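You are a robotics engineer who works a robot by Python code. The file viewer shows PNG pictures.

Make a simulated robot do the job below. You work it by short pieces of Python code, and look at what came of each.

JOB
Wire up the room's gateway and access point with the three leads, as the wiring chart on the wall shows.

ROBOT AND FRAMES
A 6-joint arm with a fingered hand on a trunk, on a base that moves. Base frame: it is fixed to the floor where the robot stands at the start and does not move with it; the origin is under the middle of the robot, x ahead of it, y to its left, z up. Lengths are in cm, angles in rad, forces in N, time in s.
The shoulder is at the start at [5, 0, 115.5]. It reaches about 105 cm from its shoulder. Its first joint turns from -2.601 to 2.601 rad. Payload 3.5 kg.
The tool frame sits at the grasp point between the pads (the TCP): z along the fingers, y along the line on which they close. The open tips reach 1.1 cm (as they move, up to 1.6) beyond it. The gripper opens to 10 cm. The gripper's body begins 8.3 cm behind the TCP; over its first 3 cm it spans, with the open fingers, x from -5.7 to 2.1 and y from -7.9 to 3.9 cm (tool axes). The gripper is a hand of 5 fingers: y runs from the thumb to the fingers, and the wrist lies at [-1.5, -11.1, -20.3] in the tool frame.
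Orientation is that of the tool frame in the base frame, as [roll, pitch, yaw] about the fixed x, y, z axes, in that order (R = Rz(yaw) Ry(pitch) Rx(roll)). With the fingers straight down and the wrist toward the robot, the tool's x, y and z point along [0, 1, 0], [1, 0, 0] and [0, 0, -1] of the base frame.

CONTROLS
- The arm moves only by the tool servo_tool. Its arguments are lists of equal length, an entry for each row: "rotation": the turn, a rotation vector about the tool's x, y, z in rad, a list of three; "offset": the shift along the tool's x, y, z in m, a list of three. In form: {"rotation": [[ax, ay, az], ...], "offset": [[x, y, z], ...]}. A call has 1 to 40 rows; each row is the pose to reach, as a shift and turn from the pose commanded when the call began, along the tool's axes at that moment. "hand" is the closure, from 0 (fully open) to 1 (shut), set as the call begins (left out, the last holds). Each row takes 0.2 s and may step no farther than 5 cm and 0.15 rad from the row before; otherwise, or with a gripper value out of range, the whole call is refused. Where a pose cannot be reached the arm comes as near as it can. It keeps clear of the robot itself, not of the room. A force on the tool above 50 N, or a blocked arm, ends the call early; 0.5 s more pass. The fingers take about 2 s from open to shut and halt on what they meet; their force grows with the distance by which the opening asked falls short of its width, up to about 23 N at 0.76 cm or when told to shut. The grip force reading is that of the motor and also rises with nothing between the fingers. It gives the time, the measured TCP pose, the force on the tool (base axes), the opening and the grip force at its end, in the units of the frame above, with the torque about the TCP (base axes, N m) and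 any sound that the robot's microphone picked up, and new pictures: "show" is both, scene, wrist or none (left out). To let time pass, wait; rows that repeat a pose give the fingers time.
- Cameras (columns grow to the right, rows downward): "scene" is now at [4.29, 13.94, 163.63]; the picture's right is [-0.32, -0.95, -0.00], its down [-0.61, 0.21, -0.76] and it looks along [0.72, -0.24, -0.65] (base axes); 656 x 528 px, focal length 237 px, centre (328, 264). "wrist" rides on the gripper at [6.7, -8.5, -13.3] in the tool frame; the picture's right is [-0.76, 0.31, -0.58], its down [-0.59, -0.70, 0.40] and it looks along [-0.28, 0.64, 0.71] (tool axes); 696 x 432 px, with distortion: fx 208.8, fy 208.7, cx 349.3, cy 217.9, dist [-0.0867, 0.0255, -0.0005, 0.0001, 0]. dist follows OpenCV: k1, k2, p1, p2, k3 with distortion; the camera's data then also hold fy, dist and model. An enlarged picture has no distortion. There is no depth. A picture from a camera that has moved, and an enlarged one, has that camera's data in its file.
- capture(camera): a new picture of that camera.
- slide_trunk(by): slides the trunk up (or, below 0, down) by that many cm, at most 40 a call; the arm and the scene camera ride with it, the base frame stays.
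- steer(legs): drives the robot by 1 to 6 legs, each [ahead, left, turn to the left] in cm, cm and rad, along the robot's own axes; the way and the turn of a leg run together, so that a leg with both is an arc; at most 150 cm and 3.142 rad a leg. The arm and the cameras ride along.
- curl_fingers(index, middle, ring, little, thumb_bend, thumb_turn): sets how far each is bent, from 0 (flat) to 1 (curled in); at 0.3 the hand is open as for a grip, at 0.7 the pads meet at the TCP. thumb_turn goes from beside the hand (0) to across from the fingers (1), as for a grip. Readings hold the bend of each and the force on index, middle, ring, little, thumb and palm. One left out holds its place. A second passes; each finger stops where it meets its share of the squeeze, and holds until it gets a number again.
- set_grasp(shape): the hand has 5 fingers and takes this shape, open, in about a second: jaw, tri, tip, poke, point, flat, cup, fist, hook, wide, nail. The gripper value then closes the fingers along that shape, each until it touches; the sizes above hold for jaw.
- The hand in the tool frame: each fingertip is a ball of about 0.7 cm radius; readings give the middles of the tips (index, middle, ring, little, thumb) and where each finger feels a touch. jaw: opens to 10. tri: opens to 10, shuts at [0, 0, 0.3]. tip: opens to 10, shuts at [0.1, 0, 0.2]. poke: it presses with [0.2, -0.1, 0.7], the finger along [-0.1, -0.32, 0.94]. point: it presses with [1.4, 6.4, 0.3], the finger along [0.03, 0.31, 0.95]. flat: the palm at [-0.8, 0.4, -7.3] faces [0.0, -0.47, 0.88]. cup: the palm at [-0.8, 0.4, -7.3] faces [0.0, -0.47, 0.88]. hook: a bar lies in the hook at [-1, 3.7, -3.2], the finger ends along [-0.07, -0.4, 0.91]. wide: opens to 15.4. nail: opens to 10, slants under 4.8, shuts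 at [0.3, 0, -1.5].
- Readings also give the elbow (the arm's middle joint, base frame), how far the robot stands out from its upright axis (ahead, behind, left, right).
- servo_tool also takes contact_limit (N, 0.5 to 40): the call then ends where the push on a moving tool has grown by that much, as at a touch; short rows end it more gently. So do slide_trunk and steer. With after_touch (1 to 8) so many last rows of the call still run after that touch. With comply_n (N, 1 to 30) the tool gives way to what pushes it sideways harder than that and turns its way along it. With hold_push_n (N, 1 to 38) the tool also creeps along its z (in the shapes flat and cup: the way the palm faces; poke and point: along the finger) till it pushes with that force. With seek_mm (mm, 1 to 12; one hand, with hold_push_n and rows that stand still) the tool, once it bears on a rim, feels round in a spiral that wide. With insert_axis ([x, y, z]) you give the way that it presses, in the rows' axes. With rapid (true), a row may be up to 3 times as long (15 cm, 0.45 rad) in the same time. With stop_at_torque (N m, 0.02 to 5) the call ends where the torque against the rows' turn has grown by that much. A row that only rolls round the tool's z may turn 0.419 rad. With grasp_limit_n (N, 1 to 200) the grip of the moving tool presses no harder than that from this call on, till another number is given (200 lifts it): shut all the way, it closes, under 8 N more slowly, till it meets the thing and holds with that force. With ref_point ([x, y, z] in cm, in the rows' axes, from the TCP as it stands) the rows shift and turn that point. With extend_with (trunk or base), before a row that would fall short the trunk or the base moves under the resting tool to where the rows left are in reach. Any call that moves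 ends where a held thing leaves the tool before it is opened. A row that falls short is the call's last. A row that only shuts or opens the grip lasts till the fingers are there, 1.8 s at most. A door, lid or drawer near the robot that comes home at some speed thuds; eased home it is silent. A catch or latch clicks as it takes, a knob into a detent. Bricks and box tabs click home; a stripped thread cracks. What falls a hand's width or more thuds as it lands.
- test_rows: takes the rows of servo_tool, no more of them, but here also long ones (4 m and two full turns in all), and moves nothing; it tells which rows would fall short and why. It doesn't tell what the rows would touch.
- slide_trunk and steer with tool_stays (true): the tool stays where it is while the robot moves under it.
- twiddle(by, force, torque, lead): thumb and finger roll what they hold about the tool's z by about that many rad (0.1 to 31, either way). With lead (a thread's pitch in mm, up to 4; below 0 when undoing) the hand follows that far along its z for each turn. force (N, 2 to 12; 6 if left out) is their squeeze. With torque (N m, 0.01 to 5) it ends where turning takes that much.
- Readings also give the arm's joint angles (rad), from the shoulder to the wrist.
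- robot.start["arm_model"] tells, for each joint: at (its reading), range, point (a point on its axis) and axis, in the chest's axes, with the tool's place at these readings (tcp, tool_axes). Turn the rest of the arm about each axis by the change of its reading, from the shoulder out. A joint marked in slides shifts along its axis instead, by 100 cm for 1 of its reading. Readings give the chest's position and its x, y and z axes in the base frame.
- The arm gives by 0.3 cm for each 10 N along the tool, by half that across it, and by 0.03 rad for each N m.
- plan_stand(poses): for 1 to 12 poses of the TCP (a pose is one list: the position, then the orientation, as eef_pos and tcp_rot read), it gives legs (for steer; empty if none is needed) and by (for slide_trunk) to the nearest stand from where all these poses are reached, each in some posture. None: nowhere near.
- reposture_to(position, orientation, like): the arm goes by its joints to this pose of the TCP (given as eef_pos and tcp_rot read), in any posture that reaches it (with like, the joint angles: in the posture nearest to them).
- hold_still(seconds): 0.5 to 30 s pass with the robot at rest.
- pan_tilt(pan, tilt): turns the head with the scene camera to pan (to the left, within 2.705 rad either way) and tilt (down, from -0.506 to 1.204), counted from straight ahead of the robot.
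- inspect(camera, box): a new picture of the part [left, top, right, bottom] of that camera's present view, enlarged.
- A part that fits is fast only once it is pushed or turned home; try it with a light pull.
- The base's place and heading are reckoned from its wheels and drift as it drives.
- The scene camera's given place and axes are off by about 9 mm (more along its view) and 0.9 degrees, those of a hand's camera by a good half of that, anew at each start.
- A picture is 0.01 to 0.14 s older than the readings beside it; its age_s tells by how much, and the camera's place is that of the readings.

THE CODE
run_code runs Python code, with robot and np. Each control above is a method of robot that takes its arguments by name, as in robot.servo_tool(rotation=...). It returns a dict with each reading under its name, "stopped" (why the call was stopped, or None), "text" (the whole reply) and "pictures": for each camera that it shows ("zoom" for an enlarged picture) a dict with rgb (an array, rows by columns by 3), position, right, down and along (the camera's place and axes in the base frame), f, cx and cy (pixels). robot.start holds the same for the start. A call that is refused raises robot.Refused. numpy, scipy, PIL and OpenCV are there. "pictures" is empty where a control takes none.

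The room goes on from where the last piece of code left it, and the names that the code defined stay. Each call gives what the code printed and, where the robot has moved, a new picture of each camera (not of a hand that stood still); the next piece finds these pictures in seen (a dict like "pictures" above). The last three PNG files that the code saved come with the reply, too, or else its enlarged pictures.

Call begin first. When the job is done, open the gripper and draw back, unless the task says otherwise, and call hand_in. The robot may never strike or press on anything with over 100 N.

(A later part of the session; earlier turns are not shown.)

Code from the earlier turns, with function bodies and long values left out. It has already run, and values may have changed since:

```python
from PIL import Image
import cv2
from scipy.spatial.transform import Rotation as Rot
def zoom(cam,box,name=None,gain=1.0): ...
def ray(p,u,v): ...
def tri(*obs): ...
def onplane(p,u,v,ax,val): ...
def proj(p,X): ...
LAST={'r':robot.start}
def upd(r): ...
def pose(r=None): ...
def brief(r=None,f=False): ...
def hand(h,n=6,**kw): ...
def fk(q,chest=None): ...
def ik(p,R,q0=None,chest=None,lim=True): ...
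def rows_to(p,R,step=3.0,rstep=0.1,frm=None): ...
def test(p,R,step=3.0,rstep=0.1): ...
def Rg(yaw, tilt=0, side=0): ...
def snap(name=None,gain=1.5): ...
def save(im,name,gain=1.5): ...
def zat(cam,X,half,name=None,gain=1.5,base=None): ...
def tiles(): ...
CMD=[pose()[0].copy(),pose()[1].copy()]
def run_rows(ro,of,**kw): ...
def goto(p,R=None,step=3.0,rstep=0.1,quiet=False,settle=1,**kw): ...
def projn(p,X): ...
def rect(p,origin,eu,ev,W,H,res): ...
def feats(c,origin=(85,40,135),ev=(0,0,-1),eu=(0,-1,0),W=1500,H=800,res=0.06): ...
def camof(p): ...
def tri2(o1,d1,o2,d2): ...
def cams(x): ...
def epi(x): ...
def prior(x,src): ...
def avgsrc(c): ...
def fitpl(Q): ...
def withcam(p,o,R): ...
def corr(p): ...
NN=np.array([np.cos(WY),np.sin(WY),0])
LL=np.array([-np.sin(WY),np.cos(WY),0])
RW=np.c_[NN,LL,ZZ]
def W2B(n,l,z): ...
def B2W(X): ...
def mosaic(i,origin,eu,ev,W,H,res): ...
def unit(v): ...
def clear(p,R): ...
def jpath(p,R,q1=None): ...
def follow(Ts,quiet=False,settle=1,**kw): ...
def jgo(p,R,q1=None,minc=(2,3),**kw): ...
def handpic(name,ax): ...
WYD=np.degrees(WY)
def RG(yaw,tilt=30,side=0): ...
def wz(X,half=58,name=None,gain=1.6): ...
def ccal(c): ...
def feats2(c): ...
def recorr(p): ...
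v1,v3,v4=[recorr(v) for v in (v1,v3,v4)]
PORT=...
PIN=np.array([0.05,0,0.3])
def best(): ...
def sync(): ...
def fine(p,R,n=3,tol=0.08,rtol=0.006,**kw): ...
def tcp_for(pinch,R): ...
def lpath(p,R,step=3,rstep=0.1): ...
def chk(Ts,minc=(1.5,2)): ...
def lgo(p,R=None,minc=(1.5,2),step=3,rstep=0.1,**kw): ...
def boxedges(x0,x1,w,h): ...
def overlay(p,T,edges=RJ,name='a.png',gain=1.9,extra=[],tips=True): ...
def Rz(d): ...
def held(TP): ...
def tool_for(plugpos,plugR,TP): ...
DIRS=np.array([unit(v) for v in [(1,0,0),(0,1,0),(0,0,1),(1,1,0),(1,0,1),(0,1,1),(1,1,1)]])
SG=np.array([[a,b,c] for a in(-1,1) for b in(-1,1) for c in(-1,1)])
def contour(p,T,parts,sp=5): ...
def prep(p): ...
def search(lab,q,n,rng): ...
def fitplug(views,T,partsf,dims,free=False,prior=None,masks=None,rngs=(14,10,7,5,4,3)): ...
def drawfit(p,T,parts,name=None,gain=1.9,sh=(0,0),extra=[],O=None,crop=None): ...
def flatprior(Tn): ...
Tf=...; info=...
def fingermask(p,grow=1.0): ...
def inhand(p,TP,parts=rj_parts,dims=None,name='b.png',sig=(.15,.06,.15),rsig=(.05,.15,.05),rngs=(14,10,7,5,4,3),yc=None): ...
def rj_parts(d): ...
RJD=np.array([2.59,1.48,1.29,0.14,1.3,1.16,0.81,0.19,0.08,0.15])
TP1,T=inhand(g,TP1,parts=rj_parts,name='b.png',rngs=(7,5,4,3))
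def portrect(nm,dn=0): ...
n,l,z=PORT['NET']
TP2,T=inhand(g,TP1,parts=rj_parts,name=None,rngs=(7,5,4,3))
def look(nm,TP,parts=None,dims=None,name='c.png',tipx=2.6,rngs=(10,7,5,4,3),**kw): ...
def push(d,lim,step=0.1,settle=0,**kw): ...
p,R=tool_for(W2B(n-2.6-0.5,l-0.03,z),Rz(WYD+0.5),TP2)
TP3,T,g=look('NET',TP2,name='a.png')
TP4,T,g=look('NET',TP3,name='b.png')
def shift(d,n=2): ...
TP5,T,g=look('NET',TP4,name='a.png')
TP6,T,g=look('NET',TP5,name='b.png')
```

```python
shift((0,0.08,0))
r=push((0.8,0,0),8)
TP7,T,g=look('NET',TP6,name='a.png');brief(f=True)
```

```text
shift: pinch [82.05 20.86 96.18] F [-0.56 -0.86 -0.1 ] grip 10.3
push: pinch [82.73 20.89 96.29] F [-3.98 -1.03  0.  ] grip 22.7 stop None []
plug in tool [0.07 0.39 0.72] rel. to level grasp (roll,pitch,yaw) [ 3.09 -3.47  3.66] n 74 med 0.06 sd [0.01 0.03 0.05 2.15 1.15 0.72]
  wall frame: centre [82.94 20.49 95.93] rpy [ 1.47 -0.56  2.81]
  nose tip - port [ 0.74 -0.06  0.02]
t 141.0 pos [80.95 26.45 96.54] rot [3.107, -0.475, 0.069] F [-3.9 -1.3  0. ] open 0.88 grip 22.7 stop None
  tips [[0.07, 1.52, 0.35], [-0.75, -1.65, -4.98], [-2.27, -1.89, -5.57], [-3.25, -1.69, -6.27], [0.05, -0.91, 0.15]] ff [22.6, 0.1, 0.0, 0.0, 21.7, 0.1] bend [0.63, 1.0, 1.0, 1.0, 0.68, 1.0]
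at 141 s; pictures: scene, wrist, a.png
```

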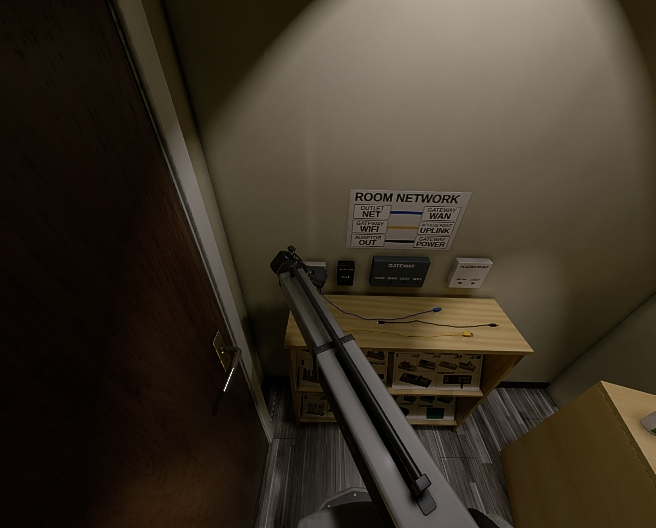

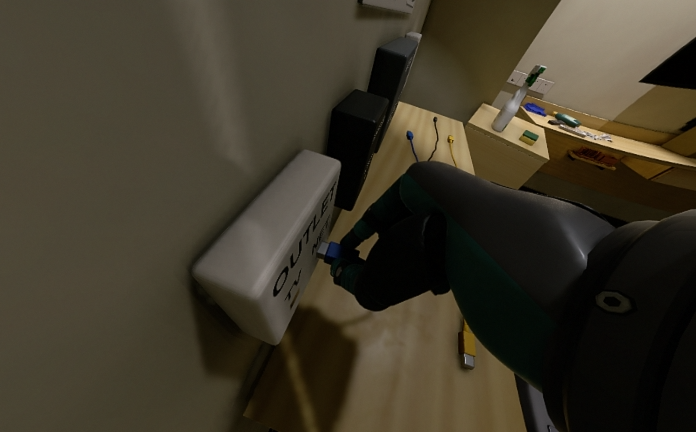

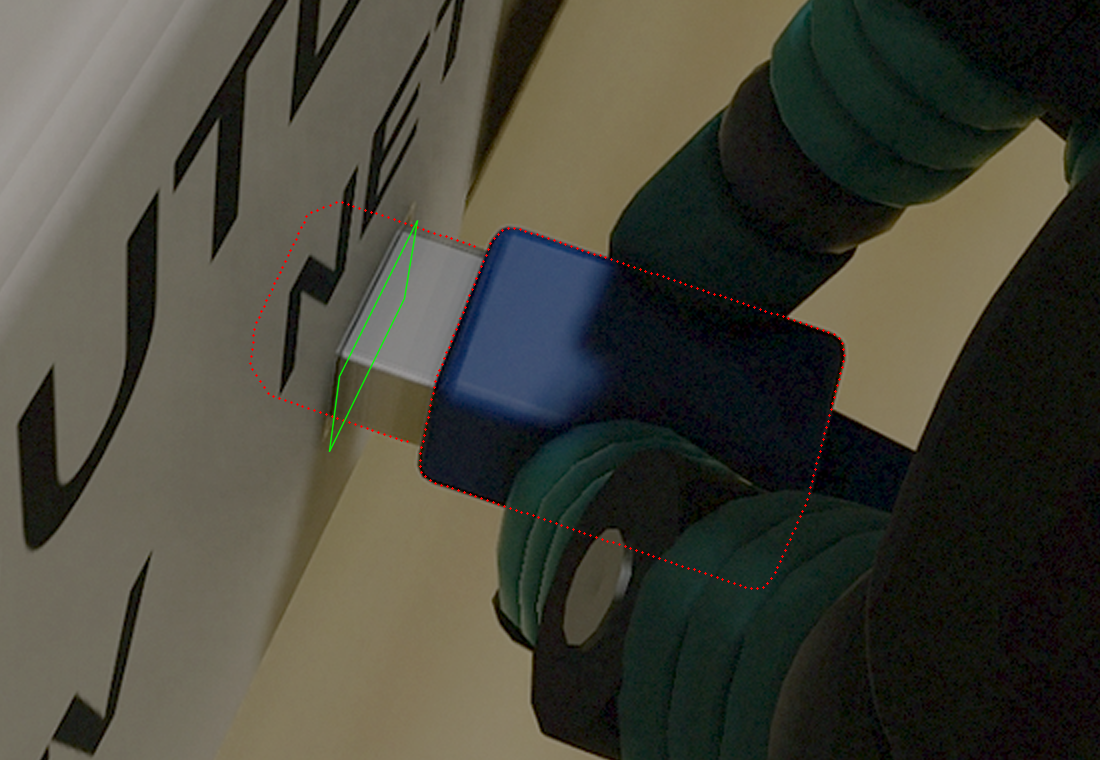

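```python
r=push((1.2,0,0),11);print(r['text'])
TP8,T,g=look('NET',TP7,name='a.png')
```

```text
push: pinch [83.36 20.95 96.35] F [-7.25 -0.51  0.7 ] grip 23.4 stop stopped in row 12: the force on the tool changed by as much as was asked; the commanded pose now lies on the row's line, as far along as the tool got ['heard: snap']
t: 144.1
eef_pos: [81.59, 26.54, 96.56]
tcp_rot: [3.106, -0.472, 0.072]
wrist_force: [-7.2, -1.0, 0.7]
wrist_torque: [-0.01, 0.0, 0.0]
opening: 0.88
grip_force: 23.4
shape: tip
bend: [0.64, 1.0, 1.0, 1.0, 0.68, 1.0]
finger forces: [22.4, 0.0, 0.0, 0.0, 22.4, 0.0]
fingertips: [[0.08, 1.33, 0.3], [-0.75, -1.65, -4.98], [-2.27, -1.89, -5.57], [-3.25, -1.69, -6.27], [0.13, -0.8, 0.18]]
touch: [[0.08, 1.06, 0.28], -, -, -, [0.07, -0.45, 0.22]]
joint angles: [-0.52, 1.546, 0.0, 0.274, -0.806, -1.508, 2.227]
elbow: [61.82, 32.42, 113.56]
joints allow a turn about the tool's z of: [0.873, -1.745]
trunk travel left (down, up): [-65.0, 6.0]
robot x, y, heading: [-0.07, 0.32, -0.001]
stands out: [82.7, 31.0, 44.0, 31.0]
chest position: [-0.08, 0.16, 115.53]
chest axes: [[1.0, -0.0001, 0.0011], [0.0001, 1.0, -0.0014], [-0.0011, 0.0014, 1.0]]
head pan, tilt: [0.099, 0.649]
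heard: snap
stopped in row 12: the force on the tool changed by as much as was asked; the commanded pose now lies on the row's line, as far along as the tool got
plug in tool [0.07 0.37 0.75] rel. to level grasp (roll,pitch,yaw) [ 3.68 -2.    0.42] n 72 med 0.34 sd [0.01 0.03 0.05 2.06 0.87 0.64]
  wall frame: centre [83.58 20.57 95.97] rpy [ 1.84  0.91 -0.31]
  nose tip - port [ 1.38 -0.13 -0.01]
at 144 s; pictures: scene, wrist, a.png
```

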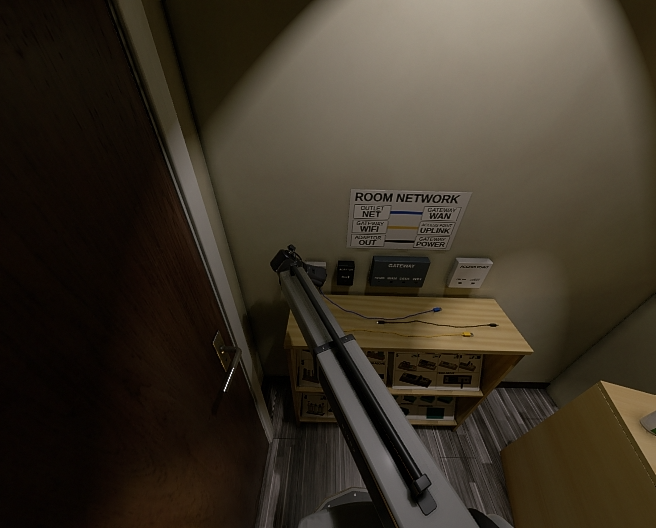

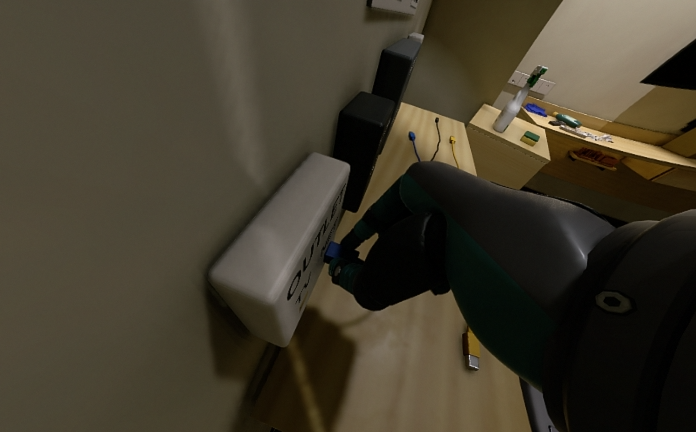

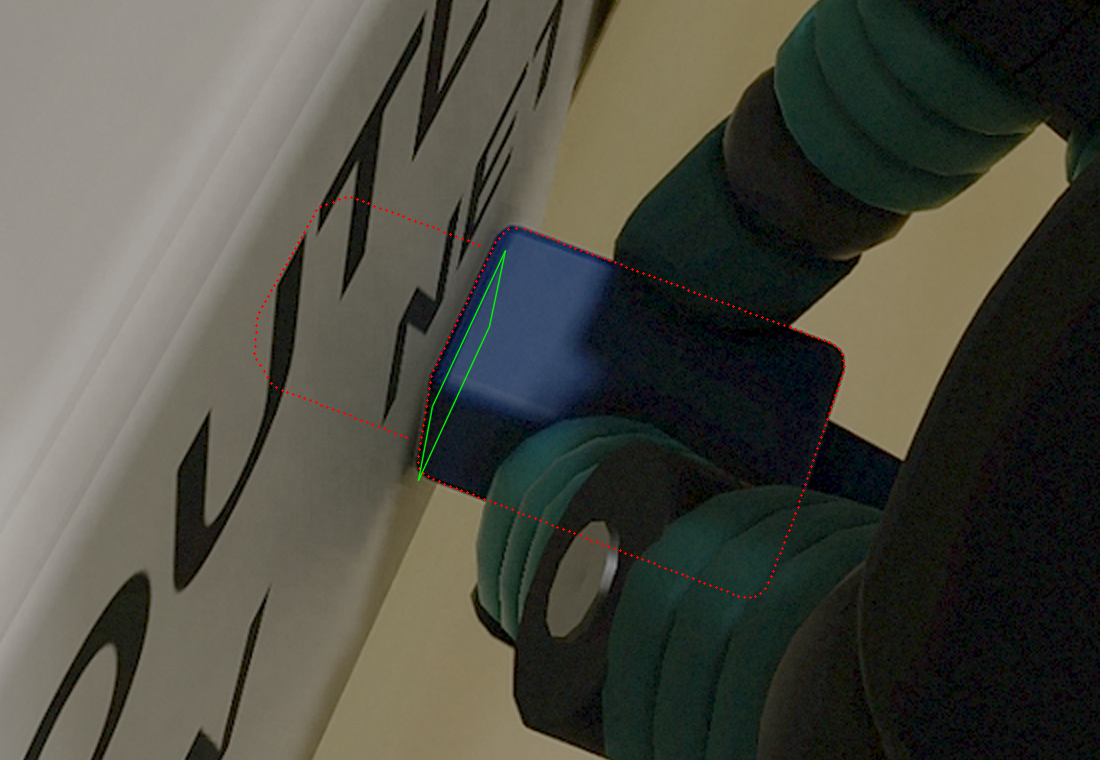

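```python
def meanF(s=0.6):
    r=upd(robot.hold_still(seconds=s));f=r.get('mean force',r['wrist_force']);return B2W(f)
shift((-0.12,0,0));print(meanF())
r=push((-0.3,0,0),2.5,step=0.05);print(meanF())
TP9,T,g=look('NET',TP8,name='a.png')
```

```text
shift: pinch [83.29 20.94 96.22] F [-2.89  0.2   1.9 ] grip 22.7
[-2.96 -0.64  1.46]
push: pinch [83.25 20.91 96.19] F [-0.35 -0.78  1.5 ] grip 23.0 stop stopped in row 6: the force on the tool changed by as much as was asked; the commanded pose now lies on the row's line, as far along as the tool got []
[-0.02 -1.25  1.53]
plug in tool [0.2  0.25 0.72] rel. to level grasp (roll,pitch,yaw) [ 2.79 -4.79  0.03] n 78 med 0.16 sd [0.01 0.03 0.04 1.9  0.86 0.58]
  wall frame: centre [83.5  20.67 95.86] rpy [ 0.97 -2.04 -0.61]
  nose tip - port [ 1.3  -0.04  0.01]
at 148 s; pictures: scene, wrist, a.png
```

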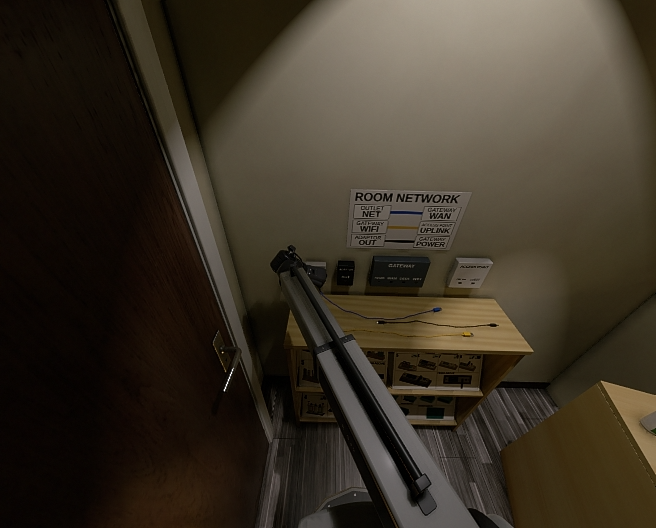

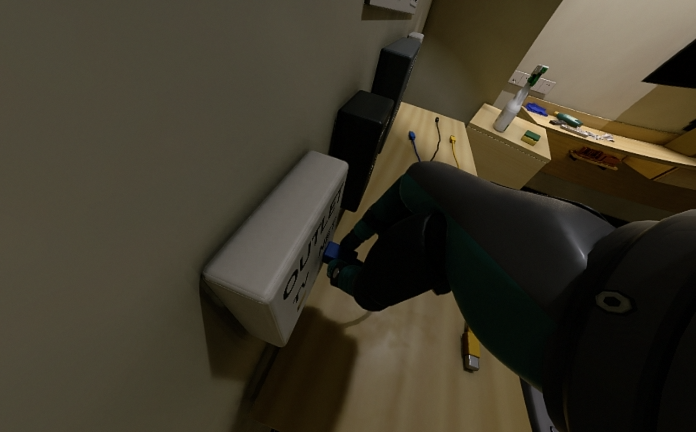

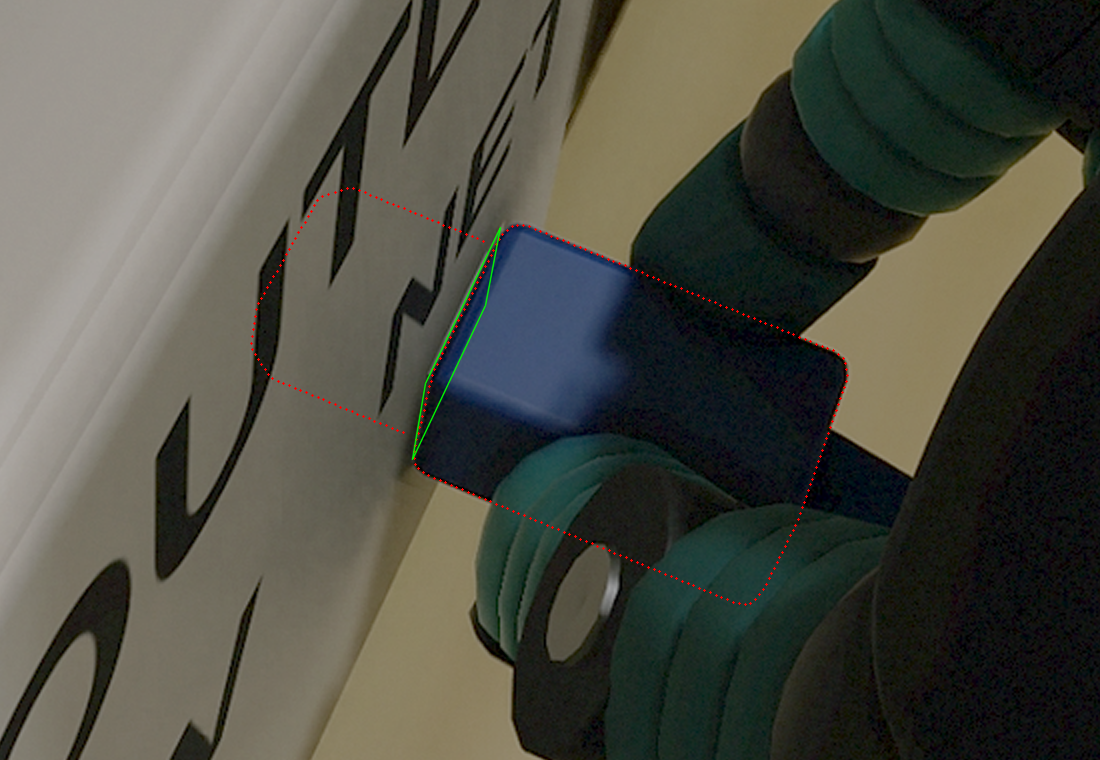

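```python
r=push((-0.25,0,0),2.2,step=0.05);print(meanF())
TP9,T,g=look('NET',TP9,name='a.png')
r=push((0.6,0,0),7,step=0.08);print(meanF())
r=push((-0.5,0,0),3,step=0.08);print(meanF())
r=hand(0.68,8);brief(f=True)
sync();goto(CMD[0]+W2B(-1.2,0,2.5),step=0.7,contact_limit=4)
goto(CMD[0]+W2B(-7,-1,3),step=2)
g=wz(W2B(83,20.7,96),name='b.png',gain=1.9)
```

```text
push: pinch [83.16 20.92 96.16] F [ 0.04 -0.9   1.1 ] grip 23.5 stop stopped in row 3: the force on the tool changed by as much as was asked; the commanded pose now lies on the row's line, as far along as the tool got []
[-0.52 -0.57  1.27]
plug in tool [0.22 0.18 0.72] rel. to level grasp (roll,pitch,yaw) [ 2.11 -5.37 -0.01] n 78 med 0.18 sd [0.01 0.03 0.05 1.86 0.88 0.58]
  wall frame: centre [83.48 20.7  95.87] rpy [ 0.34 -2.51 -0.63]
  nose tip - port [ 1.28 -0.01  0.04]
push: pinch [83.29 20.9  96.25] F [-3.89 -1.14  2.2 ] grip 23.3 stop stopped in row 7: the force on the tool changed by as much as was asked; the commanded pose now lies on the row's line, as far along as the tool got []
[-3.31 -1.54  1.87]
push: pinch [83.24 20.89 96.21] F [ 1.35 -0.79  1.  ] grip 23.0 stop stopped in row 5: the force on the tool changed by as much as was asked; the commanded pose now lies on the row's line, as far along as the tool got []
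[ 1.73 -1.37  1.24]
t 157.1 pos [81.48 26.64 96.38] rot [3.107, -0.474, 0.072] F [ 0.8  0.2 -0.6] open 2.8 grip 0.0 stop None
  tips [[0.01, 2.34, 0.35], [-0.83, -1.26, -3.2], [-2.32, -1.7, -4.11], [-3.33, -1.61, -4.92], [0.03, -2.36, 0.27]] ff [0.1, 0.0, 0.1, 0.0, 0.1, 0.1] bend [0.55, 0.91, 0.94, 0.96, 0.57, 1.0]
t 158.9 pos [80.1  26.39 99.02] rot [3.107, -0.474, 0.072] F [-0.3  0.   1.2] open 2.8 grip 0.1 stop None
   err [-0.17 -0.19  0.11] [0.002, -0.0, 0.0] q [-0.529, 1.578, 0.0, 0.26, -0.806, -1.534, 2.211]
t 160.2 pos [ 73.22  24.92 102.17] rot [3.106, -0.475, 0.072] F [ 0.1 -0.8  0.8] open 2.8 grip 0.0 stop None
   err [-0.14 -0.18  0.26] [0.001, -0.001, -0.0] q [-0.56, 1.625, 0.0, 0.195, -0.806, -1.59, 2.199]
at 160 s; pictures: scene, wrist, a.png, b.png
```

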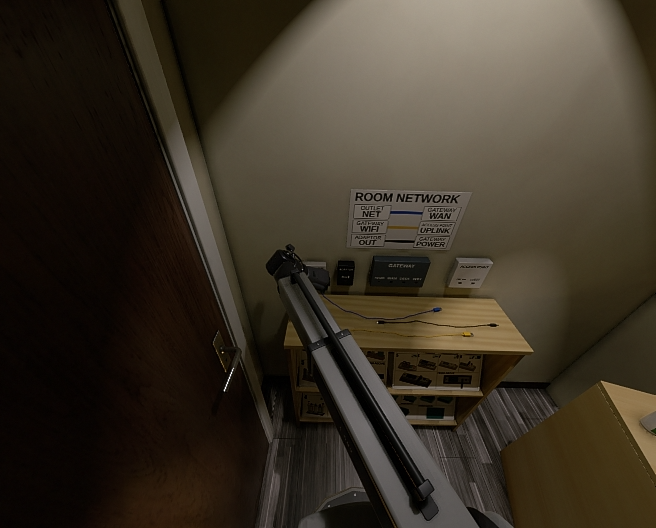

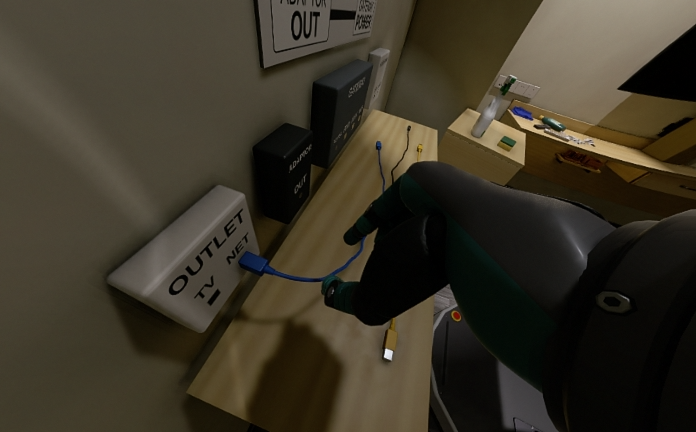

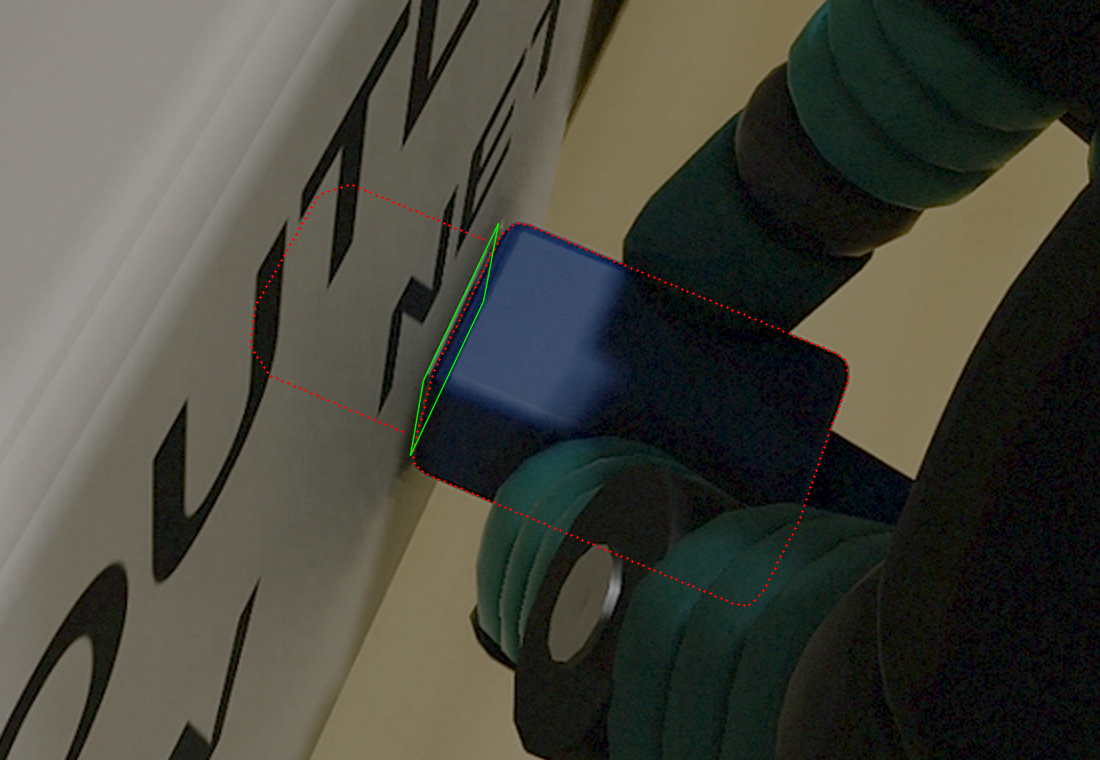

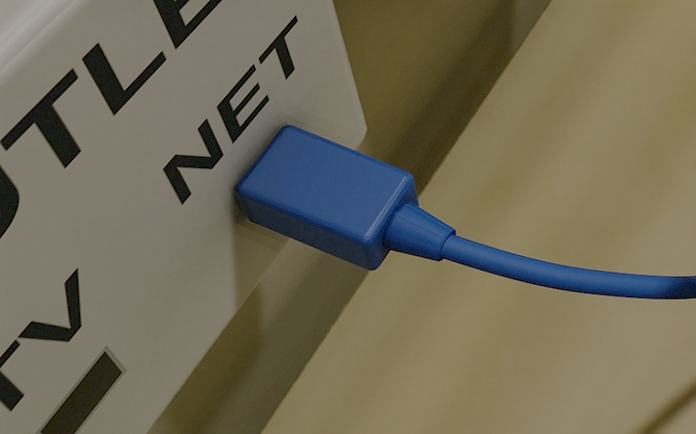

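```python
lgo(W2B(72,-5,104),RG(40,30))
lgo(W2B(74,-38,103),RG(85,5))
def topview(name='a.png',z=85.5,n0=90,l0=30,W=1150,H=450,res=0.08,gain=1.6):
    out=np.zeros((H,W,3),np.uint8);T=pose()
    for box in [(0,0,232,144),(200,0,432,144),(0,120,232,264),(200,120,432,264),(0,240,232,384),(200,240,432,384),(0,288,232,432),(200,288,432,432),(400,288,632,432)]:
        p=zoom('wrist',box);p['tool']=T;im,m,uv=rect(corr(p),W2B(n0,l0,z),-LL,-NN,W,H,res);out[m]=im[m]
    out=(np.clip((out/255.)**(1/gain),0,1)*255).astype(np.uint8)
    for n in range(55,91,5):
        for l in range(-60,31,5):
            u,v=int((l0-l)/res),int((n0-n)/res);cv2.circle(out,(u,v),1,(255,0,0),-1)
            if l%10==0 and n==55: cv2.putText(out,str(l),(u-10,v-4),0,.4,(255,255,255))
        cv2.putText(out,str(n),(2,v+4),0,.4,(255,255,255))
    if name: Image.fromarray(out).save(name)
    return out
topview('a.png')
z=zat('scene',W2B(74,-15,88),110,'b.png',1.5)
```

```text
clear wall/table [ 7.85 16.63] ik 0.0 [ 0.    1.68  0.    0.04 -0.2  -0.89  1.04]
t 162.6 pos [ 72.12  -0.45 103.77] rot [-3.139, -0.527, 0.762] F [-0.5 -0.1  0.1] open 2.8 grip 0.0 stop None
   err [-0.05 -0.35 -0.23] [0.004, -0.001, -0.003] q [0.01, 1.669, 0.0, 0.035, -0.194, -0.881, 1.04]
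clear wall/table [ 5.8 17.3] ik 0.0 [ 0.54  1.68  0.    0.23  0.4  -1.16 -0.55]
t 165.9 pos [ 76.46 -33.04 103.04] rot [-3.137, -0.089, 1.552] F [-1.  -0.3 -1.2] open 2.8 grip 0.1 stop None
   err [ 0.05 -0.15  0.04] [0.002, 0.005, 0.001] q [0.539, 1.679, 0.0, 0.227, 0.401, -1.164, -0.552]
at 166 s; pictures: scene, wrist, a.png, b.png
```

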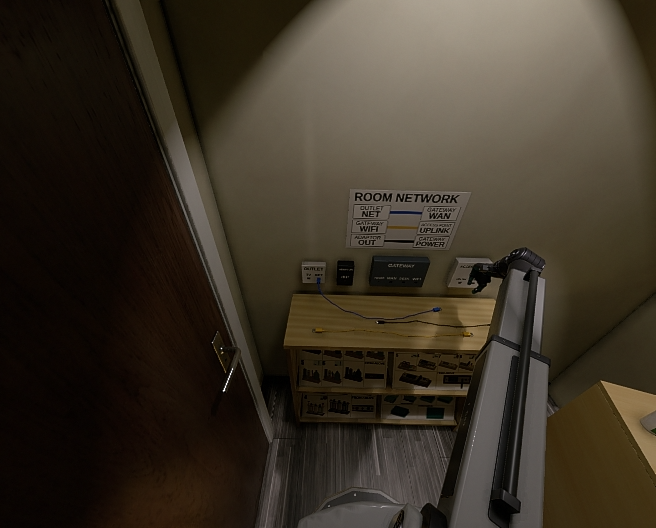

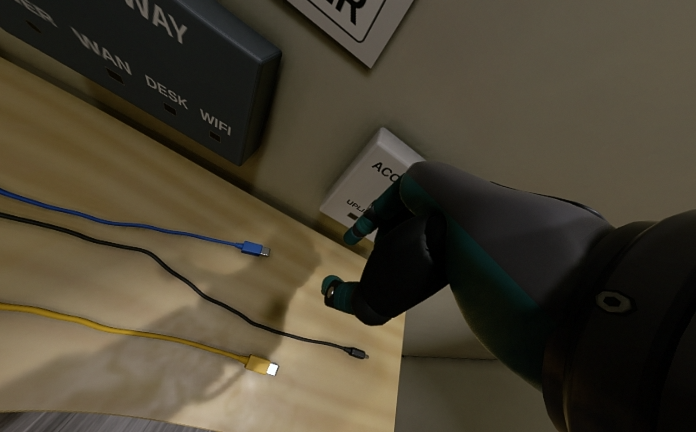

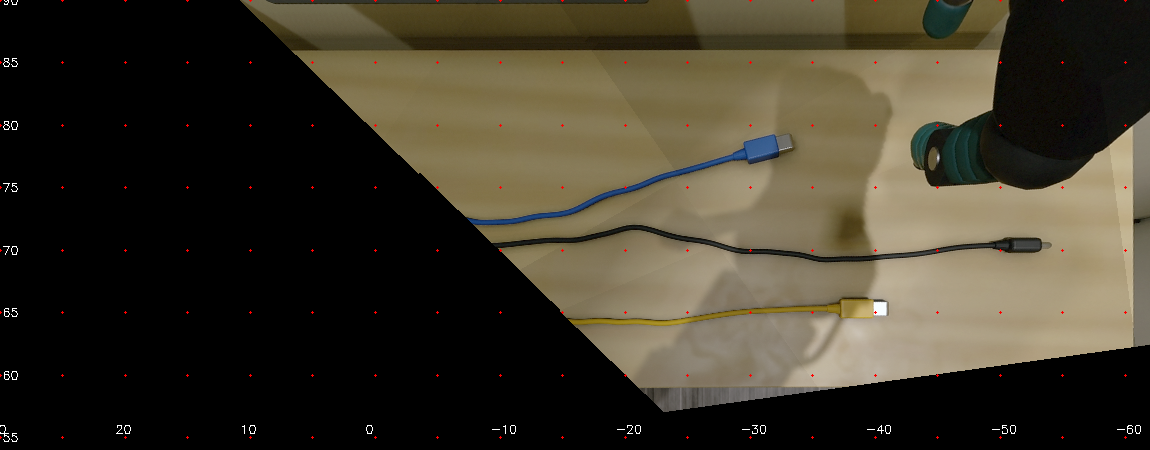

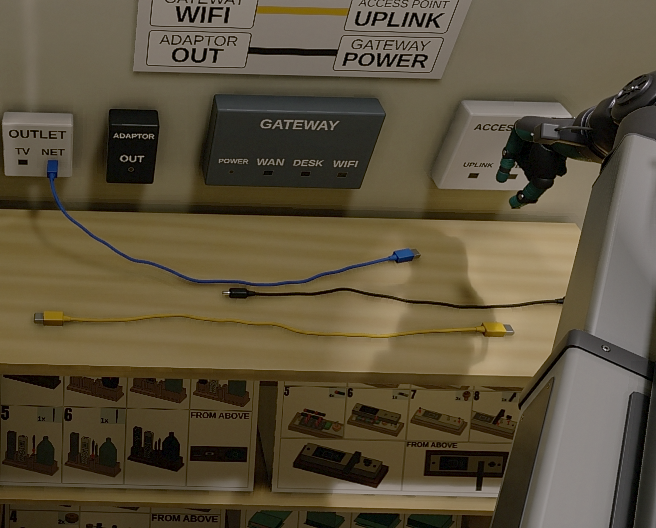

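```python
KL=W2B(70.3,-5.7,85.7)
lgo(W2B(70,-13,92),RG(90,25))
k1=wz(KL,name='a.png',gain=2.0)
lgo(W2B(65,-8,93),RG(20,25))
k2=wz(KL,name='b.png',gain=2.0)
```

```text
clear wall/table [6.1  6.33] ik 0.0 [ 0.33  1.47  0.    0.11  0.68 -1.05 -0.47]
t 168.5 pos [70.81 -7.9  91.9 ] rot [3.136, -0.435, 1.638] F [ 0.7 -1.1  0.2] open 2.8 grip 0.1 stop None
   err [ 0.09  0.32 -0.1 ] [-0.001, -0.005, -0.003] q [0.323, 1.47, 0.0, 0.106, 0.674, -1.044, -0.463]
clear wall/table [10.16  6.22] ik 1.014 [-0.06  1.47  0.    0.   -0.58 -0.95  1.58]
Traceback (most recent call last):
  File "code39", line 4, in <module>
    lgo(W2B(65,-8,93),RG(20,25))
    ~~~^^^^^^^^^^^^^^^^^^^^^^^^^
  File "code23", line 12, in lgo
    Ts=lpath(np.array(p,float),R,step,rstep);chk(Ts,minc);return follow(Ts,**kw)
                                             ~~~^^^^^^^^^
  File "code23", line 9, in chk
    assert em<0.1 and c[0]>minc[0] and c[1]>minc[1]
           ^^^^^^^^^^^^^^^^^^^^^^^^^^^^^^^^^^^^^^^^
AssertionError
at 169 s; pictures: scene, wrist, a.png
```

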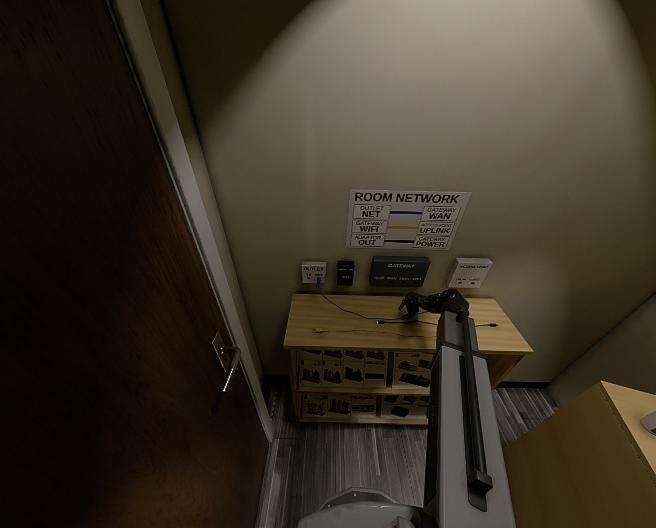

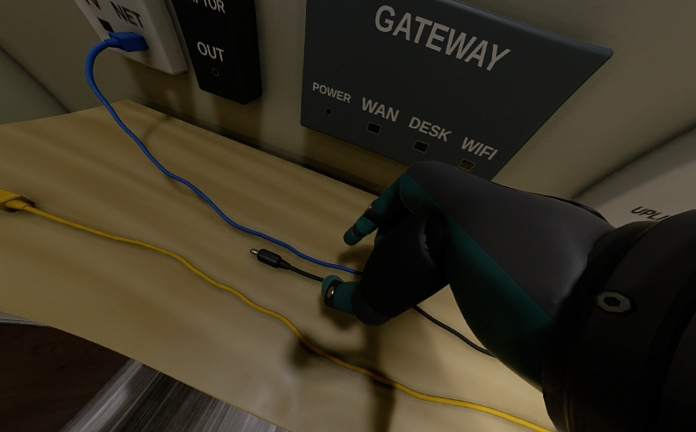

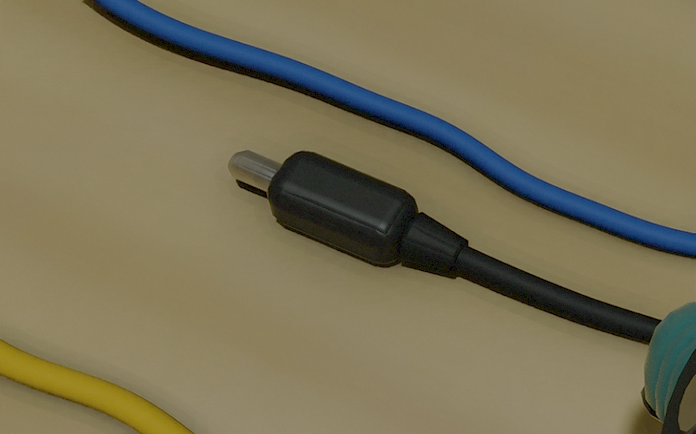

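```python
lgo(W2B(65.5,-7,91),RG(10,15))
k2=wz(KL,name='b.png',gain=2.0)
DD=np.array([unit(v) for v in [(a,b,c) for a in range(4) for b in range(4) for c in range(4) if max(a,b,c)==3]])
def dc_parts(d):
    L,W,r,Ln,Dn,c,ci=d
    body=np.concatenate([s*(np.array([L,W,W])/2-r+r*DD) for s in SG])
    nose=np.array([[x,rr*np.cos(a),rr*np.sin(a)] for x,rr in[(L/2-.1,Dn/2),(L/2+Ln-c,Dn/2),(L/2+Ln,Dn/2-ci)] for a in np.linspace(0,2*np.pi,24,endpoint=False)])
    return [body,nose]
DCD=np.array([2.2,1.1,0.3,0.95,0.55,0.15,0.1])
X=onplane(k1,343,208,2,85.65);print(B2W(X))
Tk=(X,Rz(90+WYD))
Image.fromarray(np.hstack([drawfit(v,Tk,dc_parts(DCD),crop=(600,500)) for v in [k1,k2]])).save('a.png')
```

```text
clear wall/table [10.05  5.31] ik 0.0 [-0.13  1.47  0.    0.04 -0.66 -1.21  1.7 ]
t 172.5 pos [65.63 -2.36 91.07] rot [3.138, -0.26, 0.243] F [ 0.6  0.3 -0.1] open 2.8 grip 0.1 stop None
   err [-0.19  0.18  0.07] [-0.004, 0.001, -0.0] q [-0.129, 1.47, 0.0, 0.042, -0.661, -1.215, 1.7]
[70.21 -5.41 85.65]
at 173 s; pictures: scene, wrist, b.png, a.png
```

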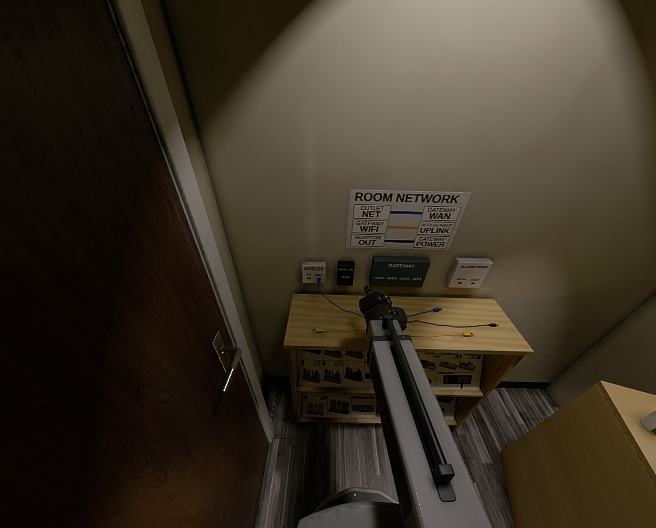

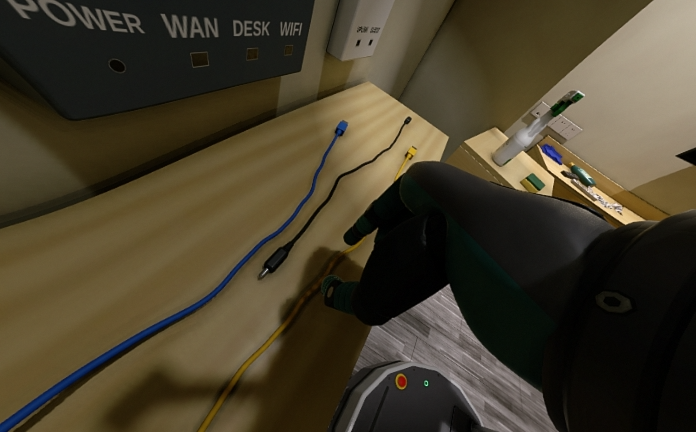

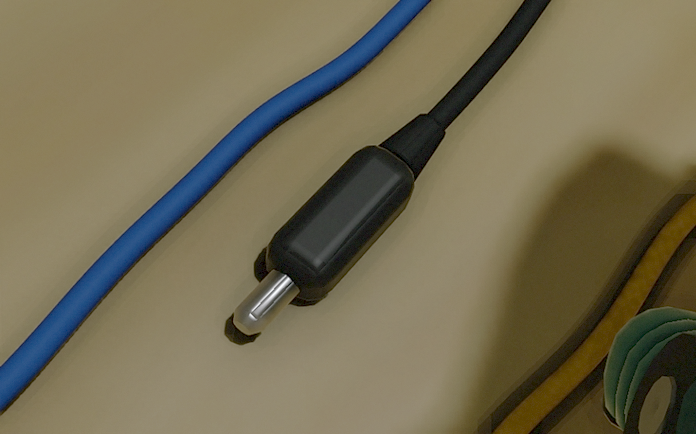

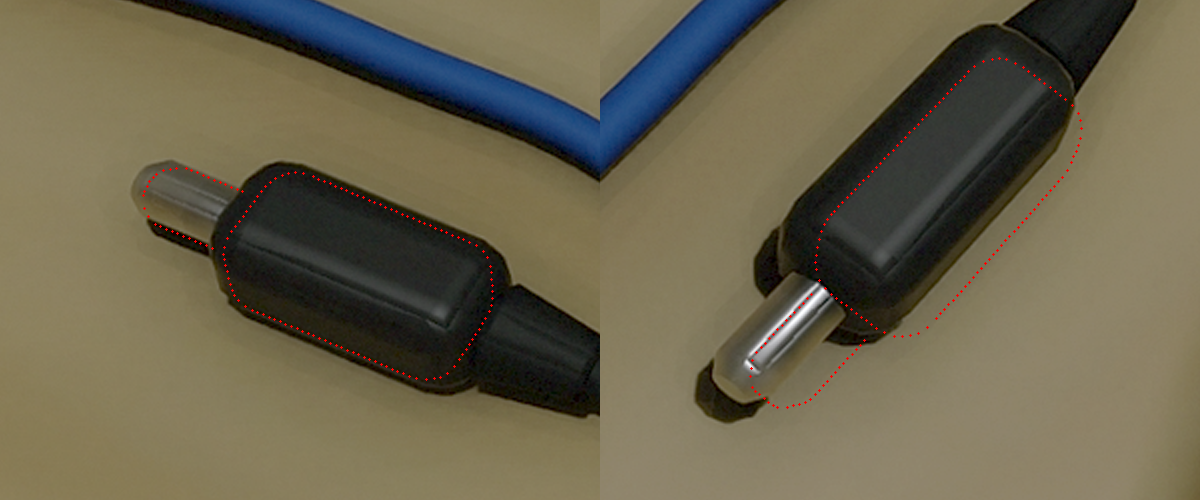

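```python
X,e=tri((k1,344,208),(k2,340,222));print(B2W(X),e)
Tk,DCD,info=fitplug([k1,k2],(X,Rz(90+WYD)),dc_parts,[2.4,1.2,0.33,0.95,0.55,0.15,0.1],free=True,rngs=(7,5,4,3,3),prior=lambda T:flatprior(T)/10)
print(B2W(Tk[0]),np.degrees(Rot.from_matrix(RW.T@Tk[1]).as_euler('xyz')),DCD,info['med'],info['sh'])
Image.fromarray(np.hstack([drawfit(v,Tk,dc_parts(DCD),sh=s_,crop=(600,500),gain=2.3) for v,s_ in zip([k1,k2],info['sh'])])).save('a.png')
for uv in [(100,330),(200,178),(250,125),(330,75),(410,12)]: print(B2W(onplane(k2,*uv,2,85.33)))
```

```text
[70.38 -5.4  85.53] [0.11, 0.11]
[70.34 -5.42 85.57] [-0.63 -0.67 89.6 ] [2.46 1.18 0.27 0.98 0.54 0.15 0.1 ] 0.45332549189941895 [[-3.96  4.59]
 [-3.91 -5.42]]
[72.04 -2.12 85.33]
[72.7  -4.73 85.33]
[72.79 -5.92 85.33]
[72.47 -7.5  85.33]
[72.3  -9.47 85.33]
at 173 s; pictures: a.png
```

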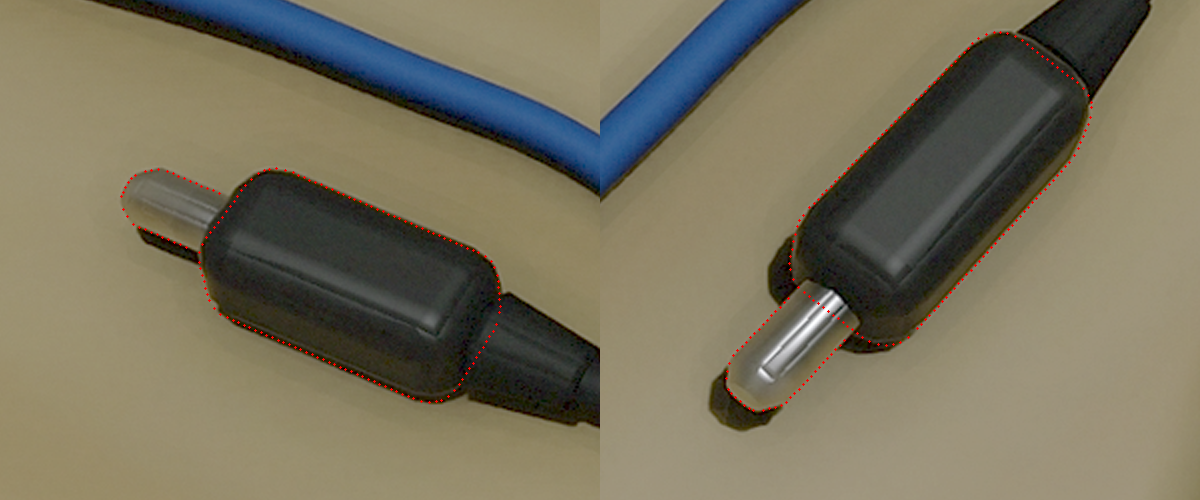

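```python
DCD=np.array([2.44,1.17,0.31,0.98,0.54,0.15,0.1])
Rk=RG(90,30,2);KP=W2B(70.15,-5.55,86.0)
lgo(tcp_for(KP+[0,0,4],Rk),Rk)
r=hand(0.8,4);brief(f=True)
fine(tcp_for(KP+[0,0,1.6],Rk),Rk,contact_limit=3)
g=wz(KL);T_,_,info=fitplug([g],Tk,dc_parts,DCD,masks=[fingermask(g)],prior=lambda T:np.r_[flatprior(T),(T[0][2]-85.67)/.02]);print(B2W(T_[0]),np.degrees(Rot.from_matrix(RW.T@T_[1]).as_euler('xyz')))
drawfit(g,T_,dc_parts(DCD),'a.png',crop=(900,700),gain=2.2)
ft=np.array(LAST['r']['fingertips']);print([B2W(CMD[0]+CMD[1]@ft[k]) for k in (0,4)])
```

```text
clear wall/table [9.55 4.59] ik 0.0 [ 0.23  1.43  0.    0.1   0.71 -1.01 -0.37]
t 176.0 pos [70.22 -1.13 90.33] rot [-3.102, -0.525, 1.623] F [-0.4 -0.9  0.8] open 2.8 grip 0.0 stop None
   err [-0.17 -0.16  0.1 ] [0.002, -0.001, 0.004] q [0.236, 1.431, 0.0, 0.098, 0.714, -1.019, -0.377]
t 177.3 pos [70.22 -1.14 90.32] rot [-3.099, -0.524, 1.619] F [ 0.   0.6 -0.7] open 1.95 grip 0.0 stop None
  tips [[0.03, 1.72, 0.4], [-0.87, -1.1, -3.18], [-2.39, -1.7, -4.12], [-3.33, -1.61, -4.92], [-0.03, -1.77, 0.22]] ff [0.1, 0.0, 0.0, 0.1, 0.0, 0.0] bend [0.6, 0.91, 0.94, 0.96, 0.62, 1.0]
fine err(wall) [-0.02 -0.03 -0.07] [0.001, 0.001, 0.002] F [-0.92 -0.24 -0.3 ]
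[70.17 -5.53 85.67] [-0.    0.01 90.24]
[array([71.84, -5.54, 87.37]), array([68.36, -5.69, 87.62])]
at 180 s; pictures: scene, wrist, a.png
```

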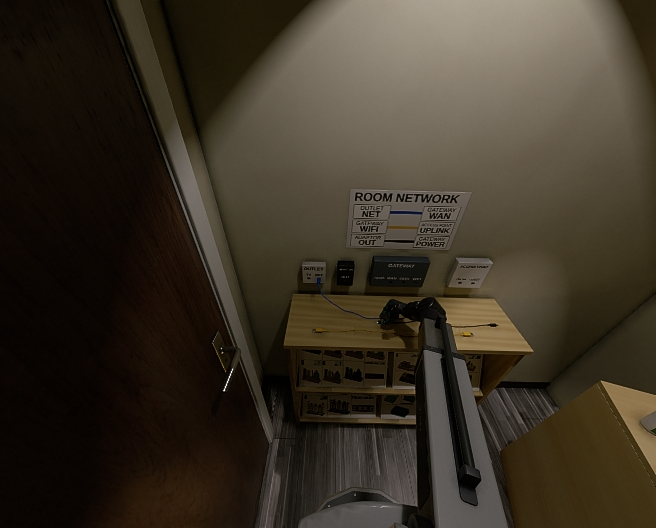

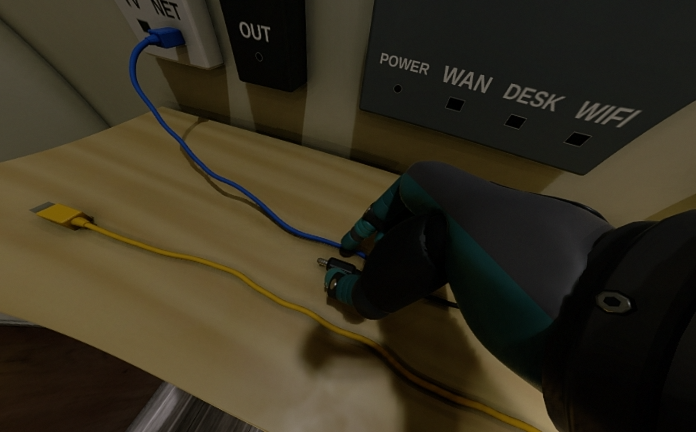

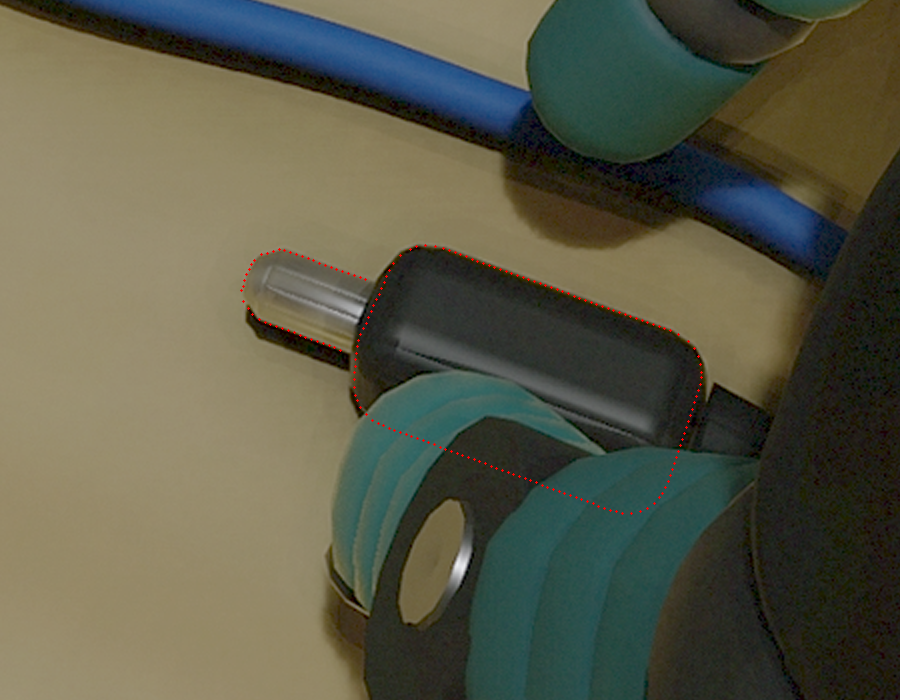

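```python
def pinch(): return B2W(CMD[0]+CMD[1]@PIN)
shift((-0.1,0,-1.0),3)
r=push((0,0,-1.1),2.5,step=0.08);brief(f=True)
g=wz(KL,name='b.png',gain=2.2)
r=hand(1.0,10,grasp_limit_n=8);brief(f=True);print(r.get('touch'))
sync();Tk=T_;TK=(CMD[1].T@(Tk[0]-CMD[0]),CMD[1].T@Tk[1])
g=wz(KL);TK,T=inhand(g,TK,parts=dc_parts,dims=DCD,name='a.png',rsig=(.1,.1,.1))
```

```text
shift: pinch [69.96 -5.55 86.48] F [ 0.2  -0.01 -0.3 ] grip 0.0
push: pinch [70.08 -5.53 85.95] F [-0.56  0.64  1.6 ] grip 0.1 stop stopped in row 10: the force on the tool changed by as much as was asked; the commanded pose now lies on the row's line, as far along as the tool got []
t 183.1 pos [70.29 -1.05 86.18] rot [-3.099, -0.524, 1.619] F [-0.6  0.6  1.6] open 2.0 grip 0.1 stop stopped in row 10: the force on the tool changed by as much as was asked; the commanded pose now lies on the row's line, as far along as the tool got
  tips [[0.03, 1.72, 0.4], [-0.87, -1.1, -3.18], [-2.39, -1.7, -4.12], [-3.33, -1.61, -4.92], [-0.03, -1.77, 0.22]] ff [0.1, 0.0, 0.1, 0.1, 1.6, 0.0] bend [0.6, 0.91, 0.94, 0.96, 0.62, 1.0]
t 185.7 pos [70.31 -1.06 86.17] rot [-3.099, -0.524, 1.619] F [0.  0.1 0.5] open 0.8 grip 3.4 stop None
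  tips [[0.07, 1.38, 0.38], [-0.87, -1.39, -4.23], [-2.28, -1.86, -5.04], [-3.21, -1.65, -5.67], [0.01, -0.9, 0.24]] ff [4.1, 0.0, 0.1, 0.0, 5.3, 0.0] bend [0.64, 0.97, 0.99, 1.0, 0.69, 1.0]
[[0.09, 0.97, 0.27], None, None, None, [-0.03, -0.5, 0.51]]
plug in tool [0.08 0.31 0.6 ] rel. to level grasp (roll,pitch,yaw) [3.94 6.08 3.  ] n 74 med 0.73 sd [0.04 0.02 0.07 1.87 3.87 1.19]
  wall frame: centre [70.4  -5.36 85.69] rpy [ 5.96  5.84 93.35]
at 186 s; pictures: scene, wrist, b.png, a.png
```

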